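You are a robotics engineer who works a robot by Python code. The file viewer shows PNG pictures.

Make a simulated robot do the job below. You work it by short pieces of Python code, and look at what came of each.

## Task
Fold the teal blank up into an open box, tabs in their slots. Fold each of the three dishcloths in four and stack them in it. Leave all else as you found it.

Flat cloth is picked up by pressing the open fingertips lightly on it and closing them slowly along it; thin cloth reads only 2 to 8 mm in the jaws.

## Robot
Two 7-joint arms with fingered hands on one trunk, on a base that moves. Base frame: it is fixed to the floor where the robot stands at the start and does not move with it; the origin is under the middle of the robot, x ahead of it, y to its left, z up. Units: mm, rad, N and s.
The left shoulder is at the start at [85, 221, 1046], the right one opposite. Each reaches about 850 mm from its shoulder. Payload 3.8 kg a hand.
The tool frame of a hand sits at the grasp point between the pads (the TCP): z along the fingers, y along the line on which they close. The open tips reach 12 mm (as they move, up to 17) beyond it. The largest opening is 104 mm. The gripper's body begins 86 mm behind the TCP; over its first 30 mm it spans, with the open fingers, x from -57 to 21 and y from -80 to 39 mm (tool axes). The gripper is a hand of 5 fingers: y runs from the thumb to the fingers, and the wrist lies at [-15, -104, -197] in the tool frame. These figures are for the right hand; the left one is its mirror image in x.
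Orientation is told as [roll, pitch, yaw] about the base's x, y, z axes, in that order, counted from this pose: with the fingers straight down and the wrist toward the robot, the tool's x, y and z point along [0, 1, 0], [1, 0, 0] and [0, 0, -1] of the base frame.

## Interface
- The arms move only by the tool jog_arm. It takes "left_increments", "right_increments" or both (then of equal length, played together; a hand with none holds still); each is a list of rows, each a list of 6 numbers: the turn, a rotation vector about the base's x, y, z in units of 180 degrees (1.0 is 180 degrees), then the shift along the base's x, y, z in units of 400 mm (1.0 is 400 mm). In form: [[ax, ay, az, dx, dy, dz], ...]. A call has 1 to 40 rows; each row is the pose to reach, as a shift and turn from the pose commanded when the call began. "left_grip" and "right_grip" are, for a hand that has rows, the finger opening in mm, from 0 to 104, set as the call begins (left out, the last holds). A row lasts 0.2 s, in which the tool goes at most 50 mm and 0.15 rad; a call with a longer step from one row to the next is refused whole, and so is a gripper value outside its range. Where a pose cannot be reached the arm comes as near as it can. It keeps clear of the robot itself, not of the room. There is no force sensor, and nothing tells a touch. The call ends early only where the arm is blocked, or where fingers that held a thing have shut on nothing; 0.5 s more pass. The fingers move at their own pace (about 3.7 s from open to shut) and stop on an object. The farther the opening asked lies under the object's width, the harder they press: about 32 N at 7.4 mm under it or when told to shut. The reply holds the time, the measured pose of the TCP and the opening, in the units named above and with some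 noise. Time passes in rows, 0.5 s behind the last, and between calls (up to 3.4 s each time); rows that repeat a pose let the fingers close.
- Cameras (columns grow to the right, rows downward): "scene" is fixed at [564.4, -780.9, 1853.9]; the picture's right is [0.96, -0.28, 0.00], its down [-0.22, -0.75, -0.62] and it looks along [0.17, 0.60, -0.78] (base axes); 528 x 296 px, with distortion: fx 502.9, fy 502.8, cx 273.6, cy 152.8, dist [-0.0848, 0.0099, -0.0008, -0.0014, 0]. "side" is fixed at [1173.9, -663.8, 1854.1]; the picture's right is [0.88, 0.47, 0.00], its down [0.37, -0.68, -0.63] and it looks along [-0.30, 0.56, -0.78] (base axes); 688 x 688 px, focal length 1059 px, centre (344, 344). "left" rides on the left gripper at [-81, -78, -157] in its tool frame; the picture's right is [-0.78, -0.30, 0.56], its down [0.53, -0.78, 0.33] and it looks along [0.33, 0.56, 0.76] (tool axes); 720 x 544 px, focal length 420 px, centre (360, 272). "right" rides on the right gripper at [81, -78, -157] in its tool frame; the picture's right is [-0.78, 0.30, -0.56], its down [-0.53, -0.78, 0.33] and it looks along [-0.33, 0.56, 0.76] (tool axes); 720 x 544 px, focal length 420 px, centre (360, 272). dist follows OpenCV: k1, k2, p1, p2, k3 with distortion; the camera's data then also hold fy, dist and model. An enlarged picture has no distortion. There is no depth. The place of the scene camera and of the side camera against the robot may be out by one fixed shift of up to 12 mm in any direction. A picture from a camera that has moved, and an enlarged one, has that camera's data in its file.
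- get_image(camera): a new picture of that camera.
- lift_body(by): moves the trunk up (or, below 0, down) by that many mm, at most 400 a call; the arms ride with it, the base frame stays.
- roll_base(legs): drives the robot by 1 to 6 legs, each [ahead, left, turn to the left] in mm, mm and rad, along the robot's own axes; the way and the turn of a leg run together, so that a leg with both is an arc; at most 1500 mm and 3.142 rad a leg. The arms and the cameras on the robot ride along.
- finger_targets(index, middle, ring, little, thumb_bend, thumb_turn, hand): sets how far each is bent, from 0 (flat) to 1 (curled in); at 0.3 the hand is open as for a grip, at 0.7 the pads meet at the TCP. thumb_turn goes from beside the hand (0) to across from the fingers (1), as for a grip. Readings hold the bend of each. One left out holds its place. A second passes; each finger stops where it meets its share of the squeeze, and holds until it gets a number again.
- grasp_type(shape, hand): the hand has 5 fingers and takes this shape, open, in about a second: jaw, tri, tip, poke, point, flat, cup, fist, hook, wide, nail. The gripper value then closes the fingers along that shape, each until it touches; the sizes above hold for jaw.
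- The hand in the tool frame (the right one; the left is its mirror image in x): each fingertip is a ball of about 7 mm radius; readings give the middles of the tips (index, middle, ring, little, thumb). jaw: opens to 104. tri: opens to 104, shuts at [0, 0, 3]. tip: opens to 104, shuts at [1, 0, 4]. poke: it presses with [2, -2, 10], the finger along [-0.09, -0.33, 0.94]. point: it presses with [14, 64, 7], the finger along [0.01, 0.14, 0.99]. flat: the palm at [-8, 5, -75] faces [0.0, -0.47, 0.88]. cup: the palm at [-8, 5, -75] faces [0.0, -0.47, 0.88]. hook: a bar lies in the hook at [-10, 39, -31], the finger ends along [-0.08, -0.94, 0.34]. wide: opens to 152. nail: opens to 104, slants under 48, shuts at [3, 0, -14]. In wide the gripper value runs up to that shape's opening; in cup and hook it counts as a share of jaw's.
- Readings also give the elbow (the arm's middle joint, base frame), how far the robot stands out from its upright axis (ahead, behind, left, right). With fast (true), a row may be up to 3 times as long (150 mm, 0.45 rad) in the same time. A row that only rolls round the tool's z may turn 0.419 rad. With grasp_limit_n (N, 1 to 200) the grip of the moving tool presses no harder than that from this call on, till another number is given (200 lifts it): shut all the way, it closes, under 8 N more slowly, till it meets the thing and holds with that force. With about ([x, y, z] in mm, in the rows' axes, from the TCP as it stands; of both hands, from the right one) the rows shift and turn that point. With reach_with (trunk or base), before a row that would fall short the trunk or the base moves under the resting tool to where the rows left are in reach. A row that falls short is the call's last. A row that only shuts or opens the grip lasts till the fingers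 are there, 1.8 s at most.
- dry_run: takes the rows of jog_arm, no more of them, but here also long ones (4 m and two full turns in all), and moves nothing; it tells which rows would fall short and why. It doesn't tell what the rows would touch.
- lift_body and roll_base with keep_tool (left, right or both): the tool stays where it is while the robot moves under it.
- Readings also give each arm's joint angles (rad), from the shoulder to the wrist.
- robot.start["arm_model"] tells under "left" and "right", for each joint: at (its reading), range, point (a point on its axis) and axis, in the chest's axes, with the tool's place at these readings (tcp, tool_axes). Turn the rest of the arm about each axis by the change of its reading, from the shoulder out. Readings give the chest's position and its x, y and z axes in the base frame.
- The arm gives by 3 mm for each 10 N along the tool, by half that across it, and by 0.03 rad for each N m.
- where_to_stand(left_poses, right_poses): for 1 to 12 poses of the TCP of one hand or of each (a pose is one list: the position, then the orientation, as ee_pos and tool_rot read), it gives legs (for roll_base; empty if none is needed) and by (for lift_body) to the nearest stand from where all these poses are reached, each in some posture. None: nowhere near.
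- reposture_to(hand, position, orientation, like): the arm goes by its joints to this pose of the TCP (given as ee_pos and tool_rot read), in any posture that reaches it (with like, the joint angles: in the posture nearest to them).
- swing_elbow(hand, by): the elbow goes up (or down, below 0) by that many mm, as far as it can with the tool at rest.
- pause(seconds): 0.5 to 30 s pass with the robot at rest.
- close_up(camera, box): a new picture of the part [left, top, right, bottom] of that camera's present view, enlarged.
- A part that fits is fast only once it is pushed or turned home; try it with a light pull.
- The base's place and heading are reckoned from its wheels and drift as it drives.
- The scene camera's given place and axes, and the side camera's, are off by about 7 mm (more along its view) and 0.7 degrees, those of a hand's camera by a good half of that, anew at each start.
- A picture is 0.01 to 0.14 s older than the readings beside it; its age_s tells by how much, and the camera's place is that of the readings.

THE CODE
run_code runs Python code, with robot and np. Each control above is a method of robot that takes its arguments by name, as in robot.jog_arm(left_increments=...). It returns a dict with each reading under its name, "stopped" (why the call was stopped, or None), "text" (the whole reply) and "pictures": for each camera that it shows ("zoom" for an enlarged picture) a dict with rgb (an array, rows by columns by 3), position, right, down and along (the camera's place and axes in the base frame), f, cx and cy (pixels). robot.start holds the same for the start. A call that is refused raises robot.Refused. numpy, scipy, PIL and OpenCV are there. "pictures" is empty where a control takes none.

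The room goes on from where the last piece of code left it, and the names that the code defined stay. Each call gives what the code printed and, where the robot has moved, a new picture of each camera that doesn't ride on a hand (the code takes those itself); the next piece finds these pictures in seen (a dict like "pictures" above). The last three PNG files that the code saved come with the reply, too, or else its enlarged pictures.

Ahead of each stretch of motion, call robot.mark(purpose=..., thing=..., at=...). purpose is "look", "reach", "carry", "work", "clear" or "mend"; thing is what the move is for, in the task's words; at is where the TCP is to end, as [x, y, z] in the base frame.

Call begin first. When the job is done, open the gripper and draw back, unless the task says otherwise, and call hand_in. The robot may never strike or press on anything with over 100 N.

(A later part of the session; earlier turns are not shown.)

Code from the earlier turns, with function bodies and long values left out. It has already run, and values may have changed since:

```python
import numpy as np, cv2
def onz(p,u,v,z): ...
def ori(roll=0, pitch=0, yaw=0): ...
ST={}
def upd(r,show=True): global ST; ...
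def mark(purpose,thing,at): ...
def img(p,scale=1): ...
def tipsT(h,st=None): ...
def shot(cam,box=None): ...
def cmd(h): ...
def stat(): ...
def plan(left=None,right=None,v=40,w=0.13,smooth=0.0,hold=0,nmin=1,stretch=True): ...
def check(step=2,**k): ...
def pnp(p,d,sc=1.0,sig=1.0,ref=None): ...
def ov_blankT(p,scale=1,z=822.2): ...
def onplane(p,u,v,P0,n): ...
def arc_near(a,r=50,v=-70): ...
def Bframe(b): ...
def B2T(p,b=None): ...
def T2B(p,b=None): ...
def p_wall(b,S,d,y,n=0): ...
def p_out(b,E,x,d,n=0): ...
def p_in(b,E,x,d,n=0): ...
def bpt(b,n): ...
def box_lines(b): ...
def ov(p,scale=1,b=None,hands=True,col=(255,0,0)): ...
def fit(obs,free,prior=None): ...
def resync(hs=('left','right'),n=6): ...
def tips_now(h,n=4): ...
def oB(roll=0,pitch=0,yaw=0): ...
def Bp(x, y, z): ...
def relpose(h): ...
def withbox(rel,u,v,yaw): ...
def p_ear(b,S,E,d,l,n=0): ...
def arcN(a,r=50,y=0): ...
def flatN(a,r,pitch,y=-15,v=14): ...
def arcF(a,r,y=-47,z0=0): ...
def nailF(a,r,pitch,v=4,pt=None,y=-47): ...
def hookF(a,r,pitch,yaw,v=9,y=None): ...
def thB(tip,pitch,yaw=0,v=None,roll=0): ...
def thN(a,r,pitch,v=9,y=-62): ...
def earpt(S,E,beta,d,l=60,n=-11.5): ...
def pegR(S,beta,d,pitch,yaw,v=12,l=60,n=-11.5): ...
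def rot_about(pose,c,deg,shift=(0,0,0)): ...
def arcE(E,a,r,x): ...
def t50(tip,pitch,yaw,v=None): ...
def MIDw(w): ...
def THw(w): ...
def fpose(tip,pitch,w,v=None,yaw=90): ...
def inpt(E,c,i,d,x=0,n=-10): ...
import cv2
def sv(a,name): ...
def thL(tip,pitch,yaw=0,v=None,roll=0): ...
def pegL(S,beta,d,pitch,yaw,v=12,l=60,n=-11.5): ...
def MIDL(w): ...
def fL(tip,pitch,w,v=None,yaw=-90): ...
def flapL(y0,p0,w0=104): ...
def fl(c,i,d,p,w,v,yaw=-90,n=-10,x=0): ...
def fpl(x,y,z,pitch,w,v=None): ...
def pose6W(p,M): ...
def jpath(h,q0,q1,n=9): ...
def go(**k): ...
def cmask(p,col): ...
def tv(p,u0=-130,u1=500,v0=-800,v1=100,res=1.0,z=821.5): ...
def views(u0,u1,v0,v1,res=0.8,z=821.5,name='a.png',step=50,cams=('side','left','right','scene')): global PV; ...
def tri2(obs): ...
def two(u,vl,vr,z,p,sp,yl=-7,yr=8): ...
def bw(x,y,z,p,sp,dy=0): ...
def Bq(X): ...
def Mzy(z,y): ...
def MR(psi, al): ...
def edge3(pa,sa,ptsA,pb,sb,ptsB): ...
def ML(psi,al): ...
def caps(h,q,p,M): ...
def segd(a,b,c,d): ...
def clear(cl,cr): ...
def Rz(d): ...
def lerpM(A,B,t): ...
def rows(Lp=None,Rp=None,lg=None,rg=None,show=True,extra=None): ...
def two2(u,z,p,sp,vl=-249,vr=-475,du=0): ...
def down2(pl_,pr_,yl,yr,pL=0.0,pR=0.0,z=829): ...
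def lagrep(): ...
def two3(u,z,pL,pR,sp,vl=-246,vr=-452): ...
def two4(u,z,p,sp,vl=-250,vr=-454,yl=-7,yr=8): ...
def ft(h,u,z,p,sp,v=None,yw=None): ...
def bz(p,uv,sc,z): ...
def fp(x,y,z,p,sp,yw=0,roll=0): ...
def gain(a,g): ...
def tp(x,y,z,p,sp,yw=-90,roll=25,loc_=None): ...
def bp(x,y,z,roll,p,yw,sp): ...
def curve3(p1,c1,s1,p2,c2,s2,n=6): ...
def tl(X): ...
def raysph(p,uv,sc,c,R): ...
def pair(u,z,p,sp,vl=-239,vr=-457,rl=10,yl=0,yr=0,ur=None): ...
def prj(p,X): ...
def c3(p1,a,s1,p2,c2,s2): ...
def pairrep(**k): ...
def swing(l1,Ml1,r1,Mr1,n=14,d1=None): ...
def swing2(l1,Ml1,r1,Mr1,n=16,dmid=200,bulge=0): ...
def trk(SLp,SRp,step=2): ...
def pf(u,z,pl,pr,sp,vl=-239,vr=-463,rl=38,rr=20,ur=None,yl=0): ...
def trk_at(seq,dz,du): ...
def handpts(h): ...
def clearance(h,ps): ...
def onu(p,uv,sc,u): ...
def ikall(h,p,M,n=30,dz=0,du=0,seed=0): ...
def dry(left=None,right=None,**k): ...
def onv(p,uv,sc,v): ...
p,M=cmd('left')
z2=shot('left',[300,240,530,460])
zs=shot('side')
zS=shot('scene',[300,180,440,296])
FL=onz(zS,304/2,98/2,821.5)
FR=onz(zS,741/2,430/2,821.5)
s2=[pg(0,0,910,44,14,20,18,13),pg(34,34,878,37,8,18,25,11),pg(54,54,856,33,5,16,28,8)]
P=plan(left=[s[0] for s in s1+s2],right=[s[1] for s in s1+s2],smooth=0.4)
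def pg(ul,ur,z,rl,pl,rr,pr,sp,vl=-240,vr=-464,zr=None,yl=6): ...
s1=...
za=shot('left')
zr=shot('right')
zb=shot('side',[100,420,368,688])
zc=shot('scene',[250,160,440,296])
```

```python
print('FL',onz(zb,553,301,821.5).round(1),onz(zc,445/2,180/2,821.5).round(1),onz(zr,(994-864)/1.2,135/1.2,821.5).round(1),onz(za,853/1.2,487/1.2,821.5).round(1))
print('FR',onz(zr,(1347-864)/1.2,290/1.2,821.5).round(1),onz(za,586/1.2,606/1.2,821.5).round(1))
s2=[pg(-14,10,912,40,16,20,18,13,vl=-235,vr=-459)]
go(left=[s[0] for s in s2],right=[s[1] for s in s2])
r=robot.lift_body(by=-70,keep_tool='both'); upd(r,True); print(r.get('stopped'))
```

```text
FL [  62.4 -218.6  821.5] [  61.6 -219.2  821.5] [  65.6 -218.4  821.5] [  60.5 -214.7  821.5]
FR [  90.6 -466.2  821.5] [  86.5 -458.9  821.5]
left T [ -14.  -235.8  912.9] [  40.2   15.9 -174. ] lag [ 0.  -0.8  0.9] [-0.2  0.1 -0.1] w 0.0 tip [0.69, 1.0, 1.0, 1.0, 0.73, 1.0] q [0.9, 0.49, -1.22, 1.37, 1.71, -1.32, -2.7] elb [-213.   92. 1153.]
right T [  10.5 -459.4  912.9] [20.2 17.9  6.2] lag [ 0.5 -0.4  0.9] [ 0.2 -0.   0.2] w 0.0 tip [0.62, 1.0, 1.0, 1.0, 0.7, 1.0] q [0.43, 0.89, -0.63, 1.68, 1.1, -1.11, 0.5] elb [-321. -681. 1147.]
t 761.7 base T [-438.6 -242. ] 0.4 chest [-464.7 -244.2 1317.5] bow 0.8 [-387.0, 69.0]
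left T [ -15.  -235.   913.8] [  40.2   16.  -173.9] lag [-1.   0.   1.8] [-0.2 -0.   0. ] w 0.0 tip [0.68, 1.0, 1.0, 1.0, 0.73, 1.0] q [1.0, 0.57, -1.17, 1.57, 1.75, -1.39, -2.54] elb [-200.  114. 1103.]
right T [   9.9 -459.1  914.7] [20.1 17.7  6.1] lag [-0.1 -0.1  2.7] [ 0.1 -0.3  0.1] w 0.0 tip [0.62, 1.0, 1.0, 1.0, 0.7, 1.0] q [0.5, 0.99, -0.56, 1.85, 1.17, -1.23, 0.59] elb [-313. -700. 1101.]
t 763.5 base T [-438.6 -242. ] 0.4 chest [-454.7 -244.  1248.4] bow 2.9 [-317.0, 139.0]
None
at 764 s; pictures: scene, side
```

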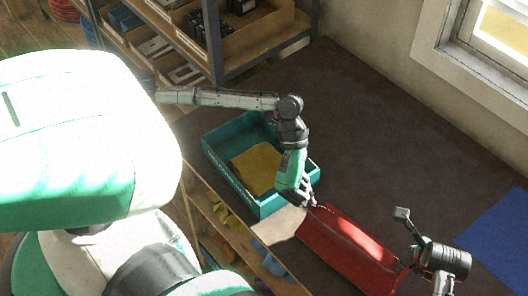

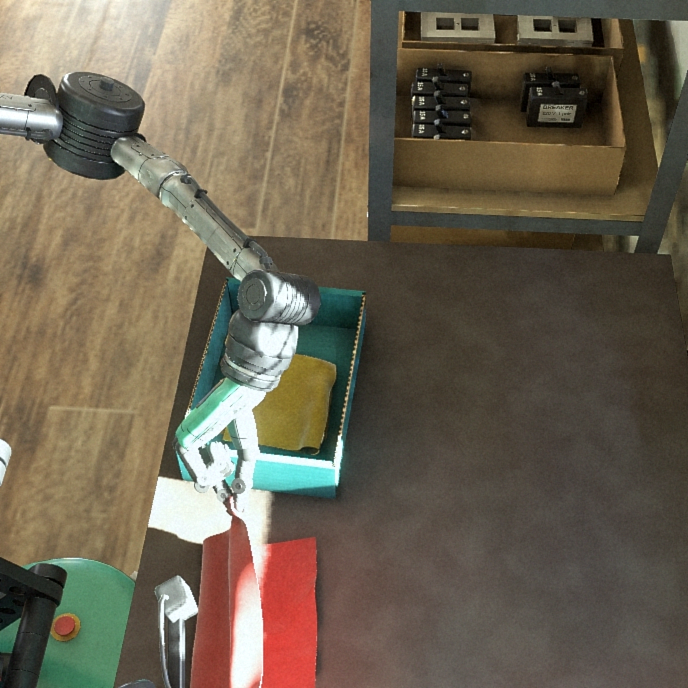

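```python
s3=[pg(18,42,880,35,6,18,25,11,vl=-233,vr=-456),pg(34,58,858,31,0,16,29,9,vl=-232,vr=-455),pg(38,62,847,30,-2,15,31,6,vl=-231.5,vr=-454.5)]
L_=[s[0] for s in s3]; R_=[s[1] for s in s3]
P=plan(left=L_,right=R_,smooth=0.4); print(clearance('left',P['left']),clearance('right',P['right'])[-1]); print(dry(left=L_,right=R_,smooth=0.4)[:2])
go(left=L_,right=R_,smooth=0.4)
za=shot('left'); zr=shot('right'); zb=shot('side',[170,470,388,688]); zc=shot('scene',[270,170,440,296])
sv(gain(np.hstack([img(za,1.2),img(zr,1.2)]),1),'a.png'); sv(gain(img(zb),1),'b.png'); sv(gain(img(zc,2),1.0),'c.png')
```

```text
[(46, 89, -256), (44, 84, -257), (39, 78, -257), (32, 73, -258), (26, 68, -259), (22, 63, -260), (20, 58, -260), (20, 53, -261), (19, 47, -261), (16, 42, -262)] (245, 25, -581)
(10, 'every row is in reach')
left T [  38.2 -232.3  847.9] [  30.2   -1.9 -173.9] lag [ 0.2 -0.8  0.9] [-0.2 -0.1  0.1] w 0.0 tip [0.68, 1.0, 1.0, 1.0, 0.73, 1.0] q [1.13, 0.08, -1.23, 0.58, 1.81, -1.7, -2.79] elb [-152.  -24. 1118.]
right T [  61.7 -454.9  848.6] [15.2 31.   6.3] lag [-0.3 -0.4  1.6] [0.2 0.  0.2] w 0.0 tip [0.62, 1.0, 1.0, 1.0, 0.7, 1.0] q [0.78, 0.65, -0.75, 1.3, 1.08, -1.41, 0.4] elb [-233. -625. 1079.]
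t 766.2 base T [-438.6 -242. ] 0.4 chest [-454.2 -244.6 1248.4] bow 2.9 [-317.0, 139.0]
at 766 s; pictures: scene, side, a.png, b.png, c.png
```

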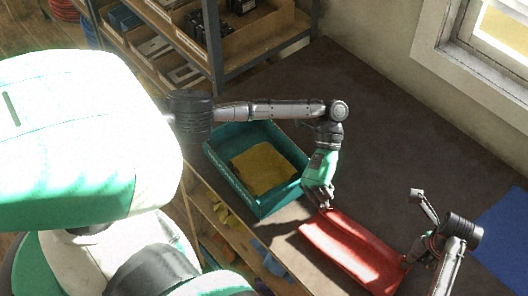

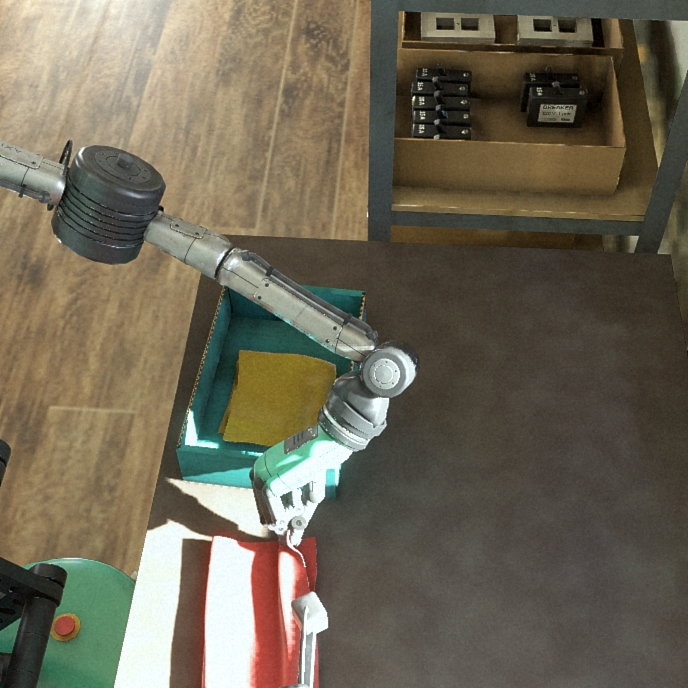

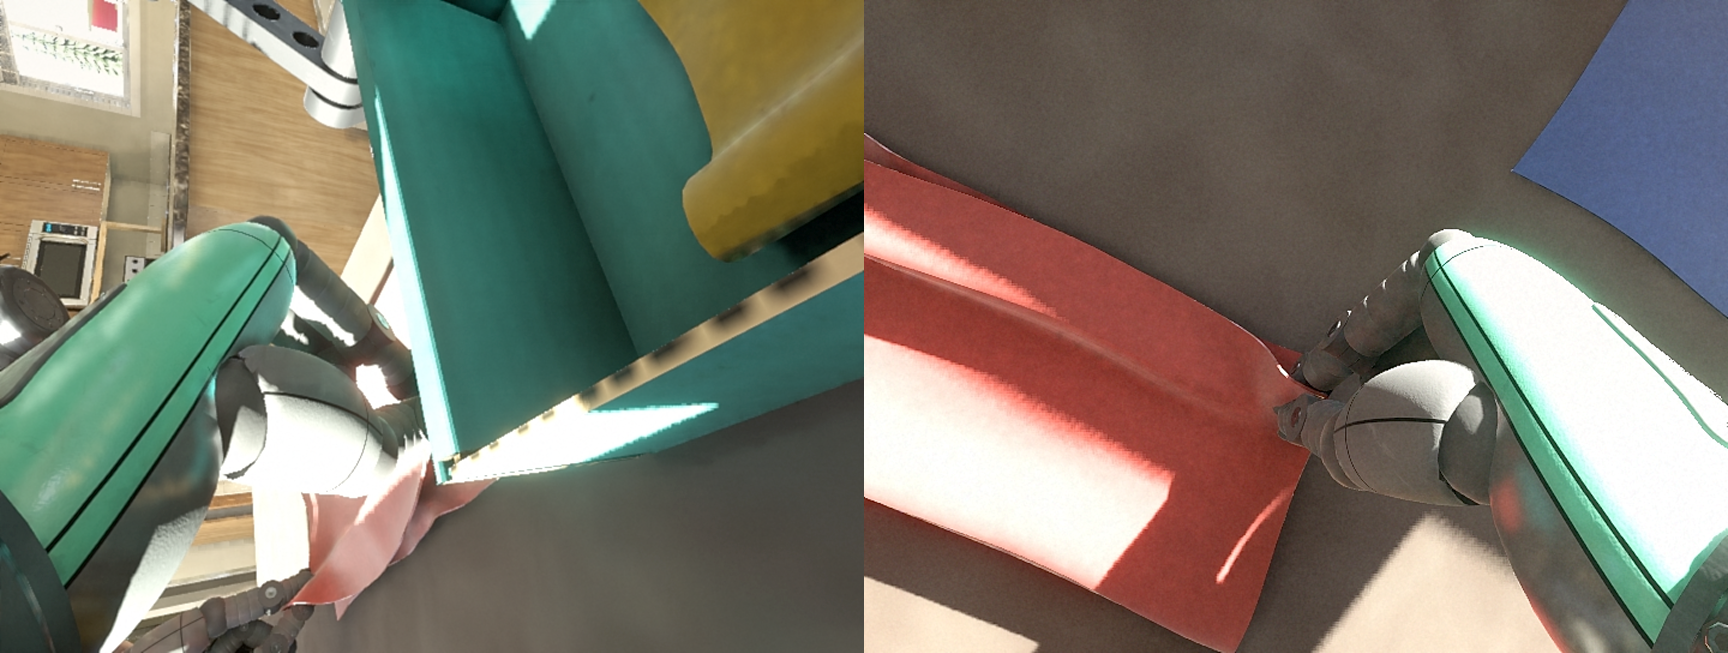

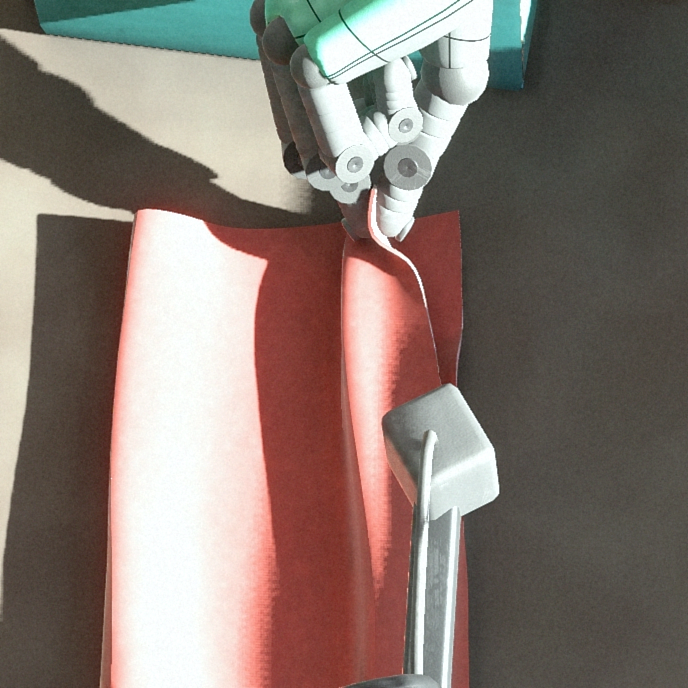

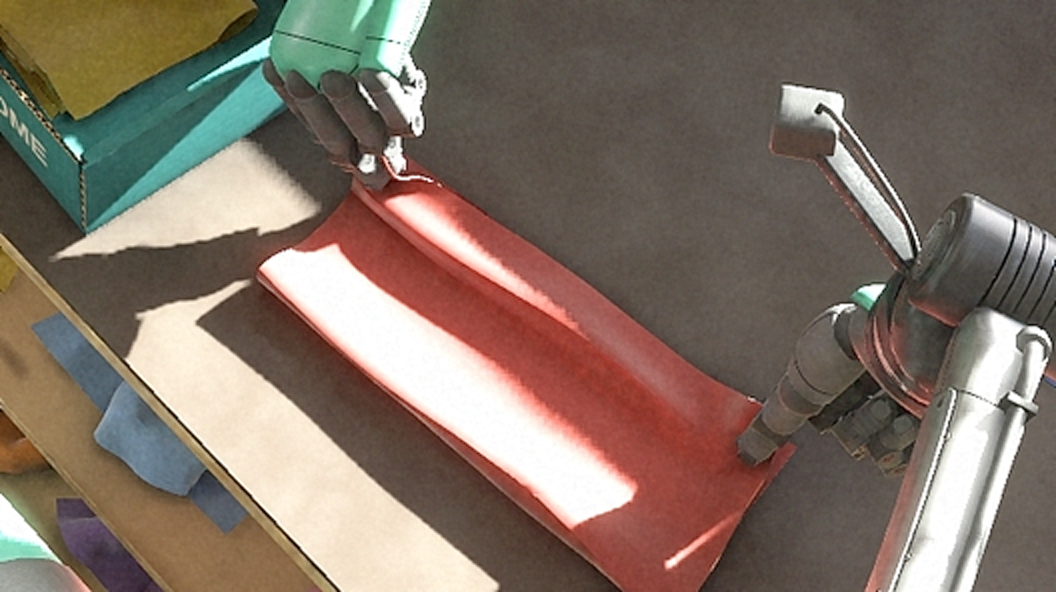

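```python
mark('clear','red dishcloth',[85,-455,950])
s4=[pg(40,64,847,30,-1,15,30,0.7,vl=-231.5,vr=-454.5),pg(63,86,849,29,8,15,29,9,vl=-229.5,vr=-453),pg(74,98,878,28,14,15,22,16,vl=-229,vr=-454),pg(55,85,955,22,20,12,6,24,vl=-225,vr=-462)]
L_=[s[0] for s in s4]; R_=[s[1] for s in s4]
P=plan(left=L_,right=R_,smooth=0.4); print(clearance('left',P['left'])); t=dry(left=L_,right=R_,smooth=0.4); print(t[:2])
if 'every' in t[1]:
    try: go(left=L_,right=R_,smooth=0.4,lg=20,rg=20)
    except Exception as e: print(e)
    za=shot('left'); zr=shot('right'); zb=shot('side',[170,470,388,688]); zc=shot('scene',[270,170,440,296])
    sv(gain(np.hstack([img(za,1.2),img(zr,1.2)]),1),'a.png'); sv(gain(img(zb),1),'b.png'); sv(gain(img(zc,2),1.0),'c.png')
```

```text
[(17, 42, -262), (17, 42, -262), (18, 42, -262), (19, 42, -262), (20, 41, -262), (22, 46, -262), (33, 59, -263), (37, 75, -264), (49, 97, -265), (64, 120, -265), (77, 142, -266)]
(11, 'every row is in reach')
left T [  54.  -225.1  956.2] [  22.3   20.  -174.1] lag [-1.  -0.1  1.2] [-0.3 -0.  -0.2] w 21.2 tip [0.61, 0.93, 0.95, 0.96, 0.61, 1.0] q [1.26, 0.39, -1.26, 1.33, 1.65, -1.57, -2.34] elb [-150.   63. 1154.]
right T [  84.8 -462.2  957. ] [12.   5.8  6.1] lag [-0.2 -0.2  2. ] [ 0.1 -0.2  0.1] w 20.0 tip [0.61, 0.93, 0.95, 0.96, 0.62, 1.0] q [0.68, 0.89, -0.6, 1.77, 0.98, -1.23, 0.53] elb [-276. -680. 1099.]
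t 768.9 base T [-438.7 -242.1] 0.4 chest [-454.3 -244.1 1246.7] bow 3.0 [-317.0, 139.0]
at 769 s; pictures: scene, side, a.png, b.png, c.png
```

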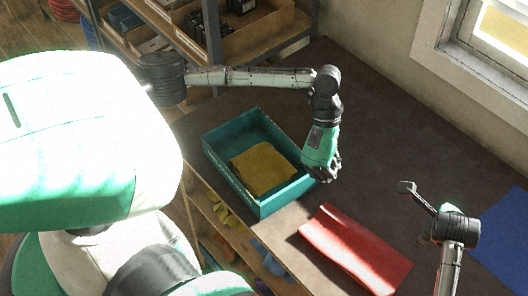

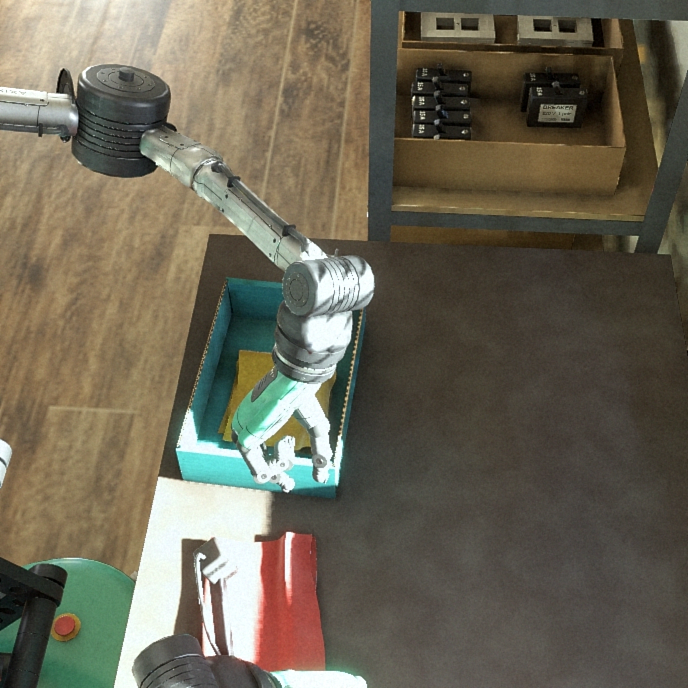

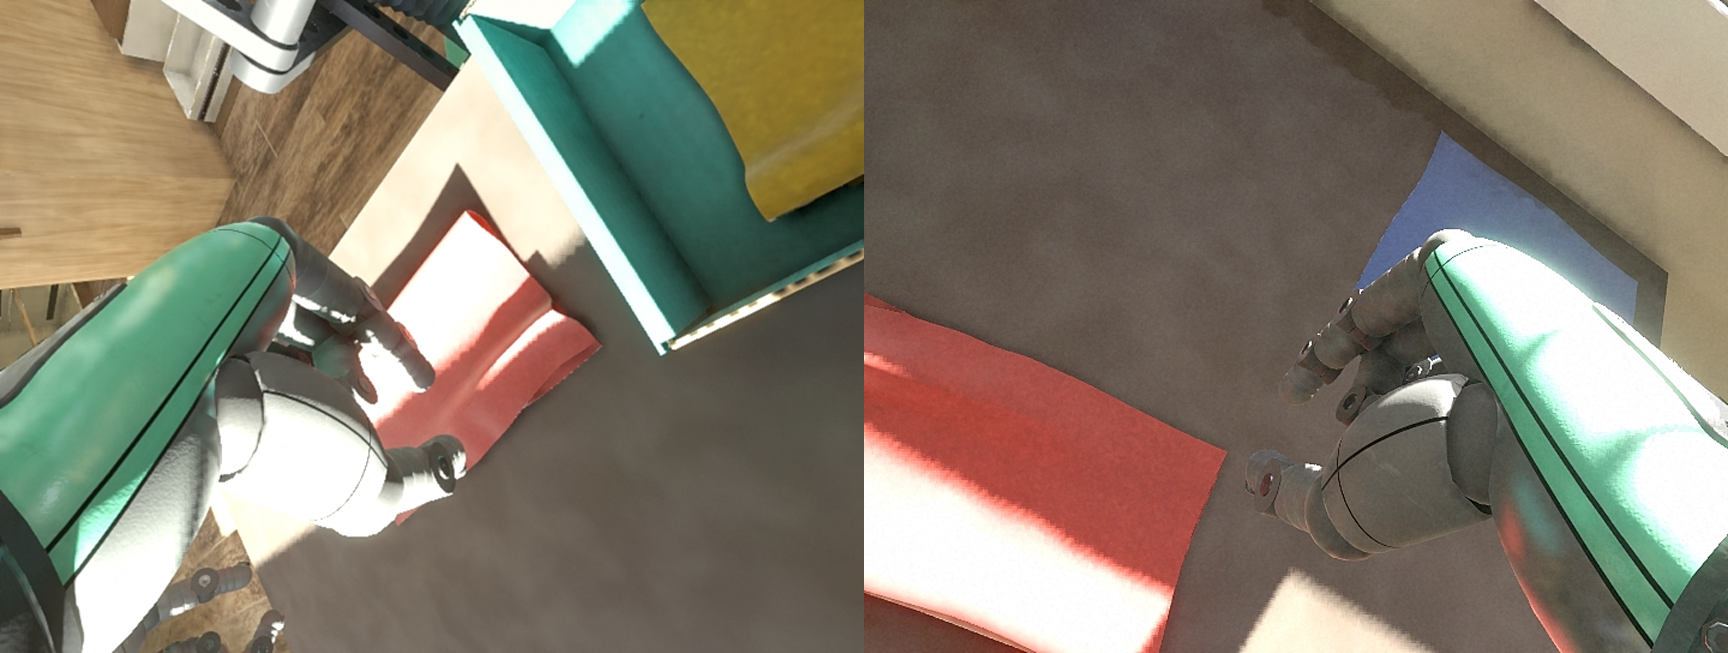

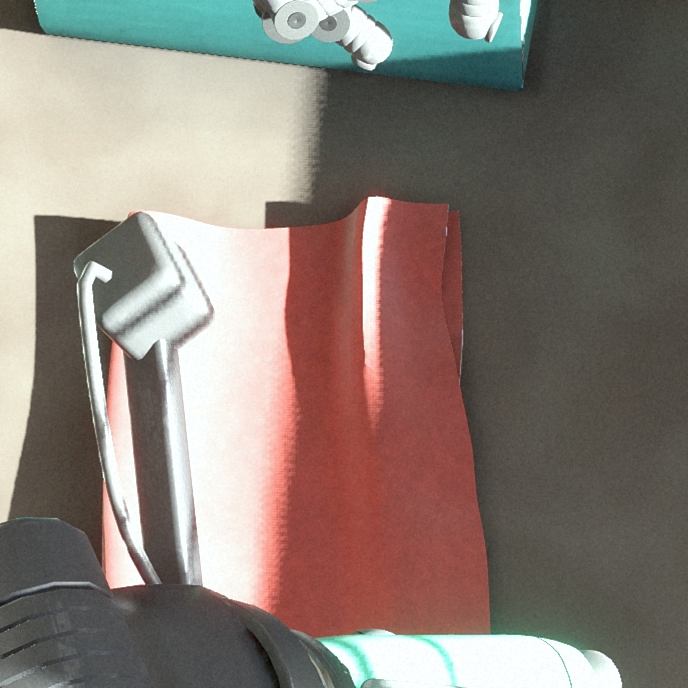

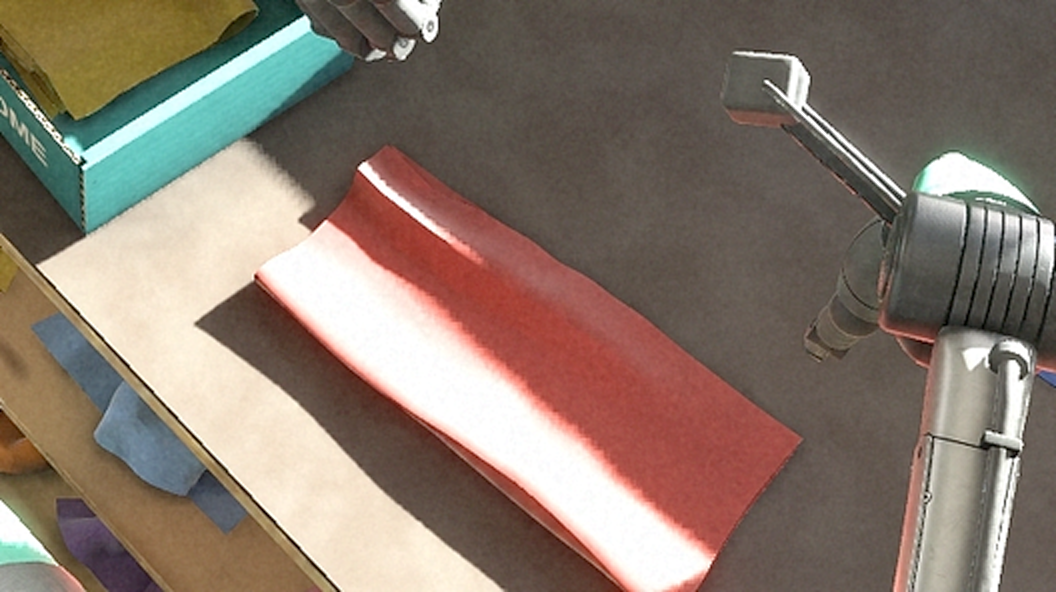

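```python
zS=shot('scene',[285,185,425,296]); 
views(-100,150,-520,-170,res=0.5,z=824,cams=('scene','right','left','side'),name='a.png')
```

```text
at 769 s; pictures: a.png
```

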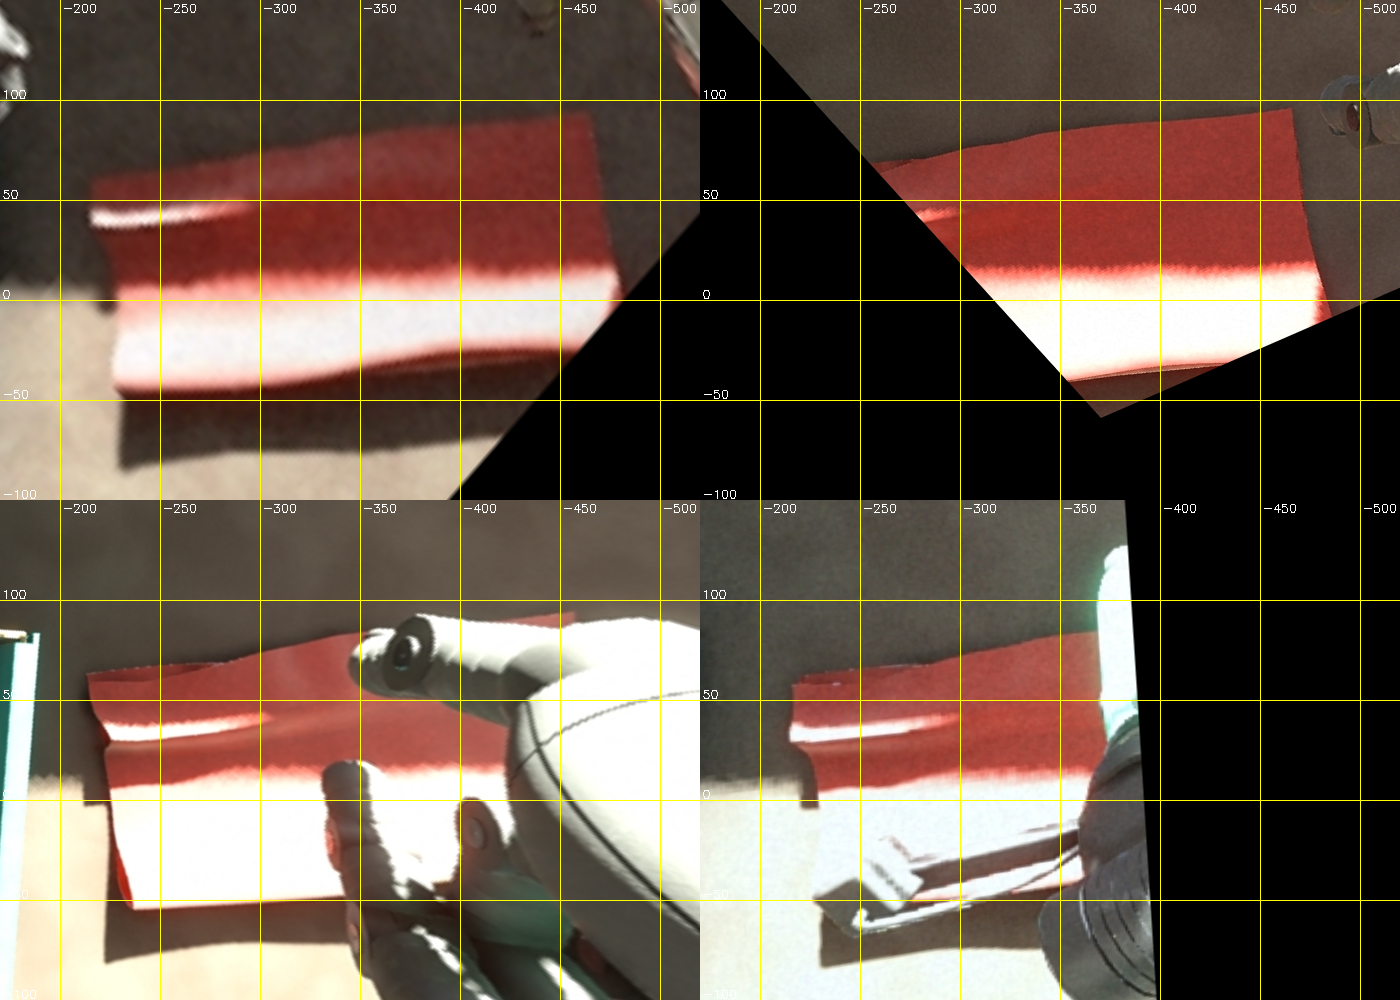

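```python
C2=np.array([20,-349.5]); M2=ori(0,1,-83.5)
LP=[([42,-275,950],ori(10,12,-135),16),([C2[0],C2[1]+8,885],M2,18),([C2[0],C2[1],852],M2,16)]
RP=[([150,-560,975],ori(0,-5,-45),14)]
check(step=4,left=LP,right=RP,smooth=0.5); t=dry(left=LP,right=RP,smooth=0.5); print(t[:2])
mark('reach','red dishcloth middle',[C2[0],C2[1],829])
go(left=LP,right=RP,smooth=0.5,lg=58)
lagrep(); print(tipsT('left')[[0,4]].round(1))
za=shot('left'); zb=shot('side',[170,470,388,688]); zc=shot('scene',[270,170,440,296])
sv(gain(img(za,1.3),1),'a.png'); sv(gain(img(zc,2),1.0),'c.png')
```

```text
left
  0 [  53. -233.  954.] [1.26, 0.36, -1.26, 1.31, 1.64, -1.55, -2.21] err 0.0 elb [-152.   63. 1154.] d 529
  4 [  45. -265.  951.] [1.26, 0.28, -1.27, 1.27, 1.61, -1.46, -1.67] err 0.0 elb [-146.   38. 1152.] d 534
  8 [  34. -300.  926.] [1.19, 0.25, -1.27, 1.28, 1.54, -1.28, -1.18] err 0.0 elb [-152.   30. 1132.] d 533
  12 [  22. -335.  892.] [1.1, 0.25, -1.29, 1.34, 1.37, -1.04, -0.64] err 0.0 elb [-165.   29. 1106.] d 523
  15 [  20. -350.  852.] [1.04, 0.2, -1.32, 1.26, 1.31, -0.95, -0.57] err 0.0 elb [-172.   15. 1089.] d 536
right
  0 [  89. -468.  956.] [0.67, 0.89, -0.6, 1.78, 0.93, -1.23, 0.59] err 0.0 elb [-281. -674. 1098.] d 437
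  4 [ 105. -493.  961.] [0.69, 0.87, -0.62, 1.79, 0.74, -1.31, 0.81] err 0.0 elb [-275. -671. 1098.] d 436
  8 [ 122. -517.  966.] [0.73, 0.83, -0.65, 1.75, 0.56, -1.41, 0.99] err 0.0 elb [-264. -661. 1097.] d 443
  12 [ 138. -542.  971.] [0.79, 0.77, -0.68, 1.68, 0.4, -1.53, 1.14] err 0.0 elb [-247. -647. 1096.] d 460
  15 [ 150. -560.  975.] [0.85, 0.72, -0.72, 1.59, 0.29, -1.61, 1.24] err 0.0 elb [-233. -634. 1097.] d 477
(16, 'every row is in reach')
left T [  19.5 -350.6  853. ] [  0.    0.8 -83.7] lag [-0.5 -1.1  1. ] [-0.2 -0.  -0.2] w 57.0 tip [0.47, 0.93, 0.95, 0.96, 0.49, 1.0] q [1.06, 0.2, -1.36, 1.27, 1.33, -0.92, -0.55] elb [-166.    9. 1094.]
right T [ 149.8 -559.9  976.7] [  0.2  -5.  -44.8] lag [-0.2  0.1  1.7] [ 0.1 -0.1  0.2] w 20.0 tip [0.61, 0.93, 0.95, 0.96, 0.62, 1.0] q [0.86, 0.72, -0.72, 1.58, 0.3, -1.61, 1.23] elb [-227. -641. 1100.]
t 772.7 base T [-438.6 -242. ] 0.4 chest [-453.9 -244.1 1246.5] bow 3.0 [-317.0, 139.0]
left lag z 1.0 tool rot [-0.2  0.   0.2] tips z [848.3 899.8 851.2]
right lag z 1.7 tool rot [ 0.   0.2 -0.2] tips z [ 974.2 1023.1  972.5]
[[  22.9 -386.6  848.3]
 [  15.2 -313.7  851.2]]
at 773 s; pictures: scene, side, a.png, c.png
```

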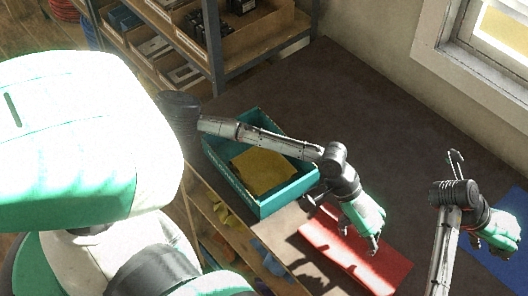

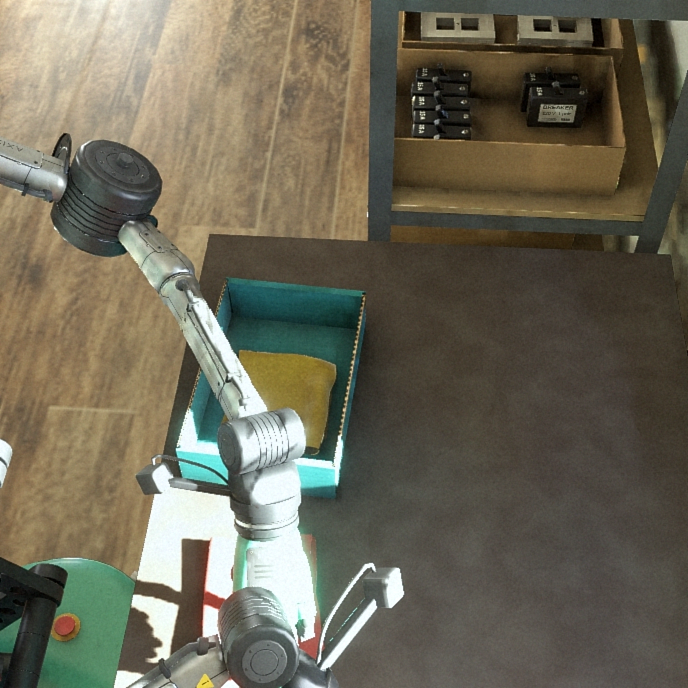

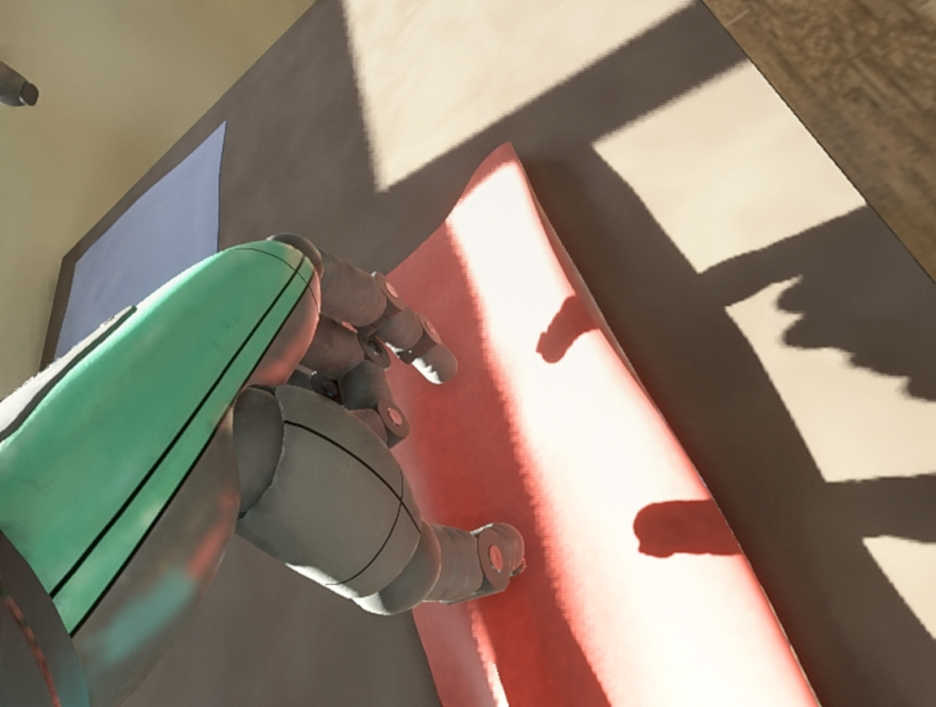

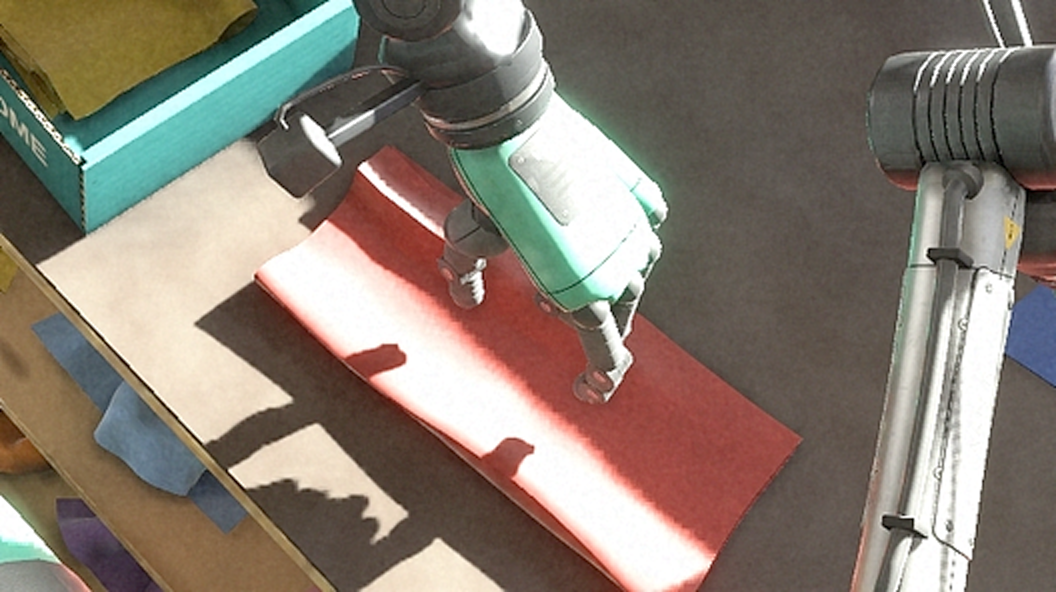

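```python
go(left=[([20.5,-349,836],M2,10),([20.5,-349,828.5],M2,5)])
lagrep(); print(tipsT('left')[[0,4]].round(1))
```

```text
left T [  19.9 -350.2  832.6] [  0.1   0.5 -83.2] lag [-0.6 -1.2  4.1] [-0.5 -0.1  0.3] w 56.2 tip [0.48, 0.93, 0.95, 0.96, 0.49, 1.0] q [1.03, 0.18, -1.36, 1.23, 1.33, -0.89, -0.59] elb [-171.    5. 1086.]
right T [ 149.1 -559.8  977.3] [  0.2  -5.  -44.7] lag [-0.9  0.2  2.3] [ 0.2 -0.2  0.3] w 20.0 tip [0.61, 0.93, 0.95, 0.96, 0.62, 1.0] q [0.86, 0.72, -0.72, 1.59, 0.3, -1.61, 1.23] elb [-228. -641. 1100.]
t 773.7 base T [-438.6 -242. ] 0.4 chest [-454.7 -243.8 1246.6] bow 3.0 [-317.0, 139.0]
left lag z 4.1 tool rot [-0.5  0.1 -0.3] tips z [828.1 879.3 830.6]
right lag z 2.3 tool rot [ 0.   0.2 -0.3] tips z [ 974.8 1023.7  973.1]
[[  23.6 -386.2  828.1]
 [  15.3 -313.4  830.6]]
at 774 s; pictures: scene, side
```

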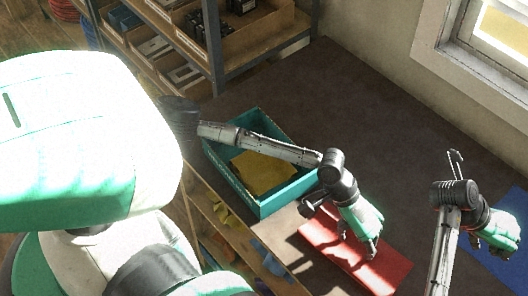

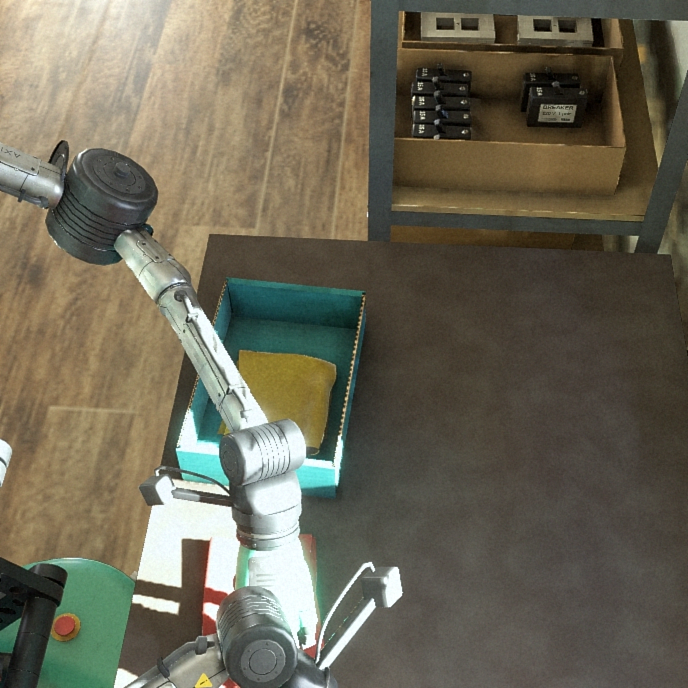

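```python
mark('work','red dishcloth second fold',[20,-349,829])
try: rows(Lp=[cmd('left')]*3,lg=0)
except Exception as e: print(e)
lagrep()
za=shot('left'); zc=shot('scene',[270,170,440,296])
sv(gain(img(za,1.3),1),'a.png'); sv(gain(img(zc,2),1.0),'c.png')
```

```text
left T [  20.4 -350.6  833.4] [  0.2   0.6 -83.2] lag [-0.1 -1.6  4.9] [-0.3 -0.2  0.3] w 0.0 tip [0.66, 1.0, 1.0, 1.0, 0.7, 1.0] q [1.03, 0.18, -1.36, 1.23, 1.33, -0.89, -0.58] elb [-170.    5. 1086.]
right T [ 149.1 -559.9  977.2] [  0.2  -5.  -44.7] lag [-0.9  0.1  2.2] [ 0.2 -0.2  0.3] w 20.0 tip [0.61, 0.93, 0.95, 0.96, 0.62, 1.0] q [0.86, 0.72, -0.72, 1.59, 0.3, -1.61, 1.23] elb [-228. -641. 1100.]
t 777.9 base T [-438.6 -242. ] 0.4 chest [-454.7 -243.9 1246.5] bow 3.0 [-317.0, 139.0]
left lag z 4.9 tool rot [-0.4  0.2 -0.3] tips z [828.6 891.8 830. ]
right lag z 2.2 tool rot [ 0.   0.2 -0.3] tips z [ 974.7 1023.6  973. ]
at 778 s; pictures: scene, side, a.png, c.png
```

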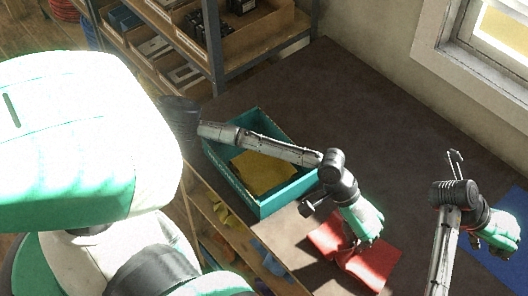

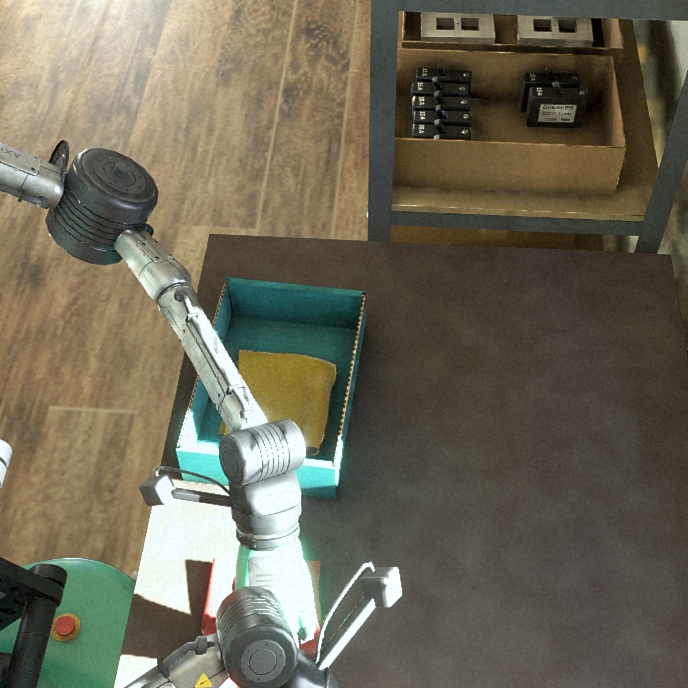

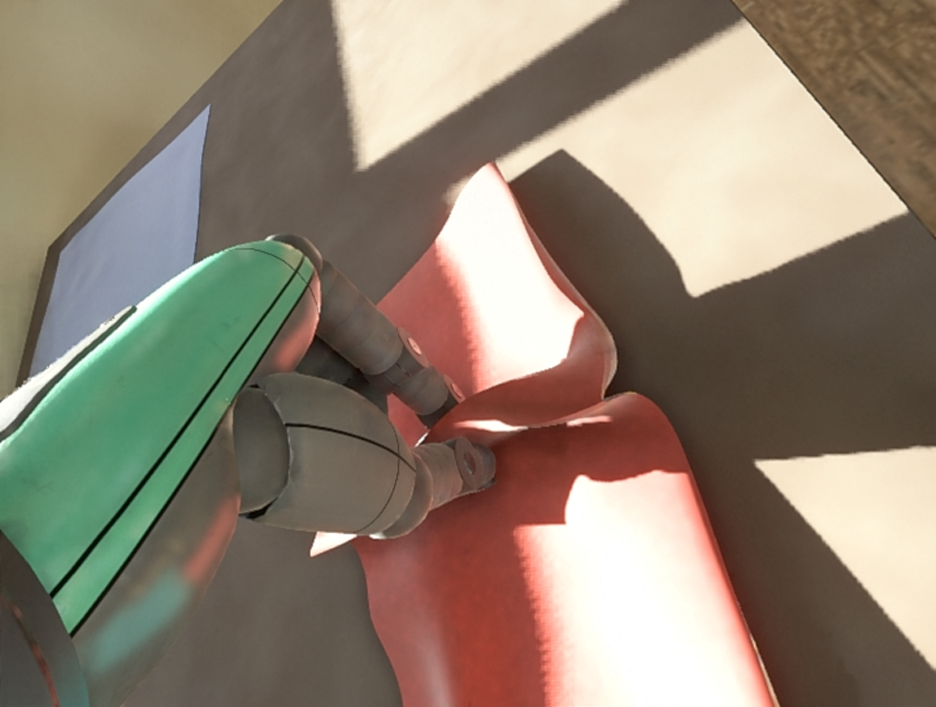

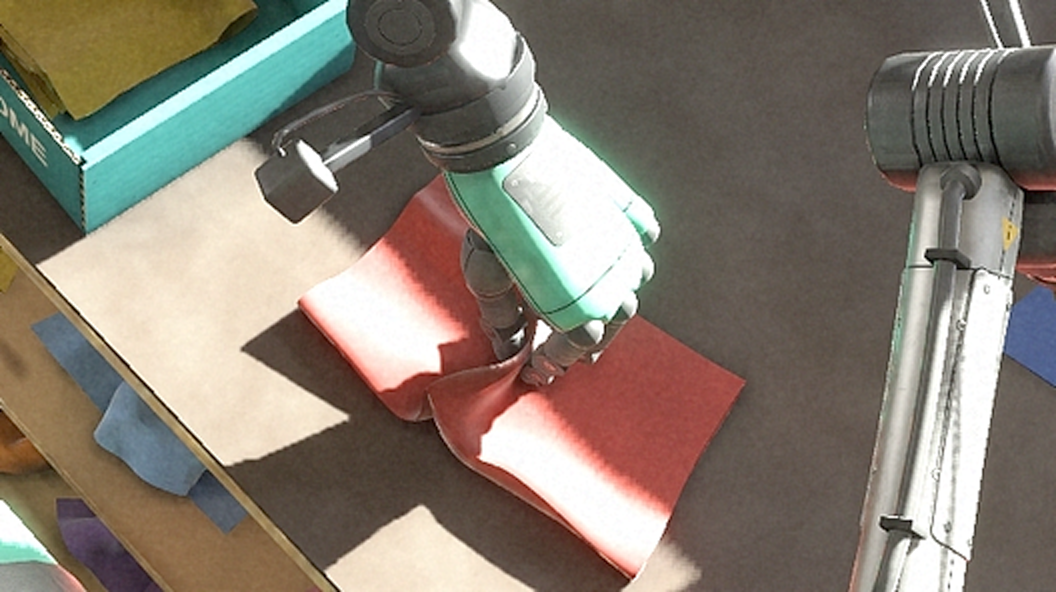

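```python
mark('carry','red dishcloth',[6,-8,868])
go(left=[([20.5,-349,850],M2,8),([20.5,-349,920],M2,14),([18,-338,985],ori(0,0,-86),16)],smooth=0.5)
za=shot('left'); zr=shot('right'); zb=shot('side',[140,440,388,688]); zc=shot('scene',[290,160,430,290])
sv(gain(np.hstack([img(za,1.2),img(zr,1.2)]),1),'a.png'); sv(gain(img(zb),1),'b.png'); sv(gain(img(zc,2),1.0),'c.png')
```

```text
left T [  17.8 -338.3  986.4] [  0.3   0.  -86. ] lag [-0.2 -0.3  1.4] [ 0.  -0.3  0. ] w 0.0 tip [0.65, 1.0, 1.0, 1.0, 0.7, 1.0] q [1.22, 0.29, -1.24, 1.49, 1.43, -1.14, -0.44] elb [-148.   36. 1142.]
right T [ 149.8 -560.2  976.7] [  0.2  -5.  -44.7] lag [-0.2 -0.2  1.7] [ 0.2 -0.2  0.3] w 20.0 tip [0.61, 0.93, 0.95, 0.96, 0.62, 1.0] q [0.86, 0.72, -0.72, 1.58, 0.3, -1.6, 1.23] elb [-228. -641. 1101.]
t 780.8 base T [-438.6 -242. ] 0.4 chest [-454.  -244.1 1246.9] bow 3.0 [-317.0, 139.0]
at 781 s; pictures: scene, side, a.png, b.png, c.png
```

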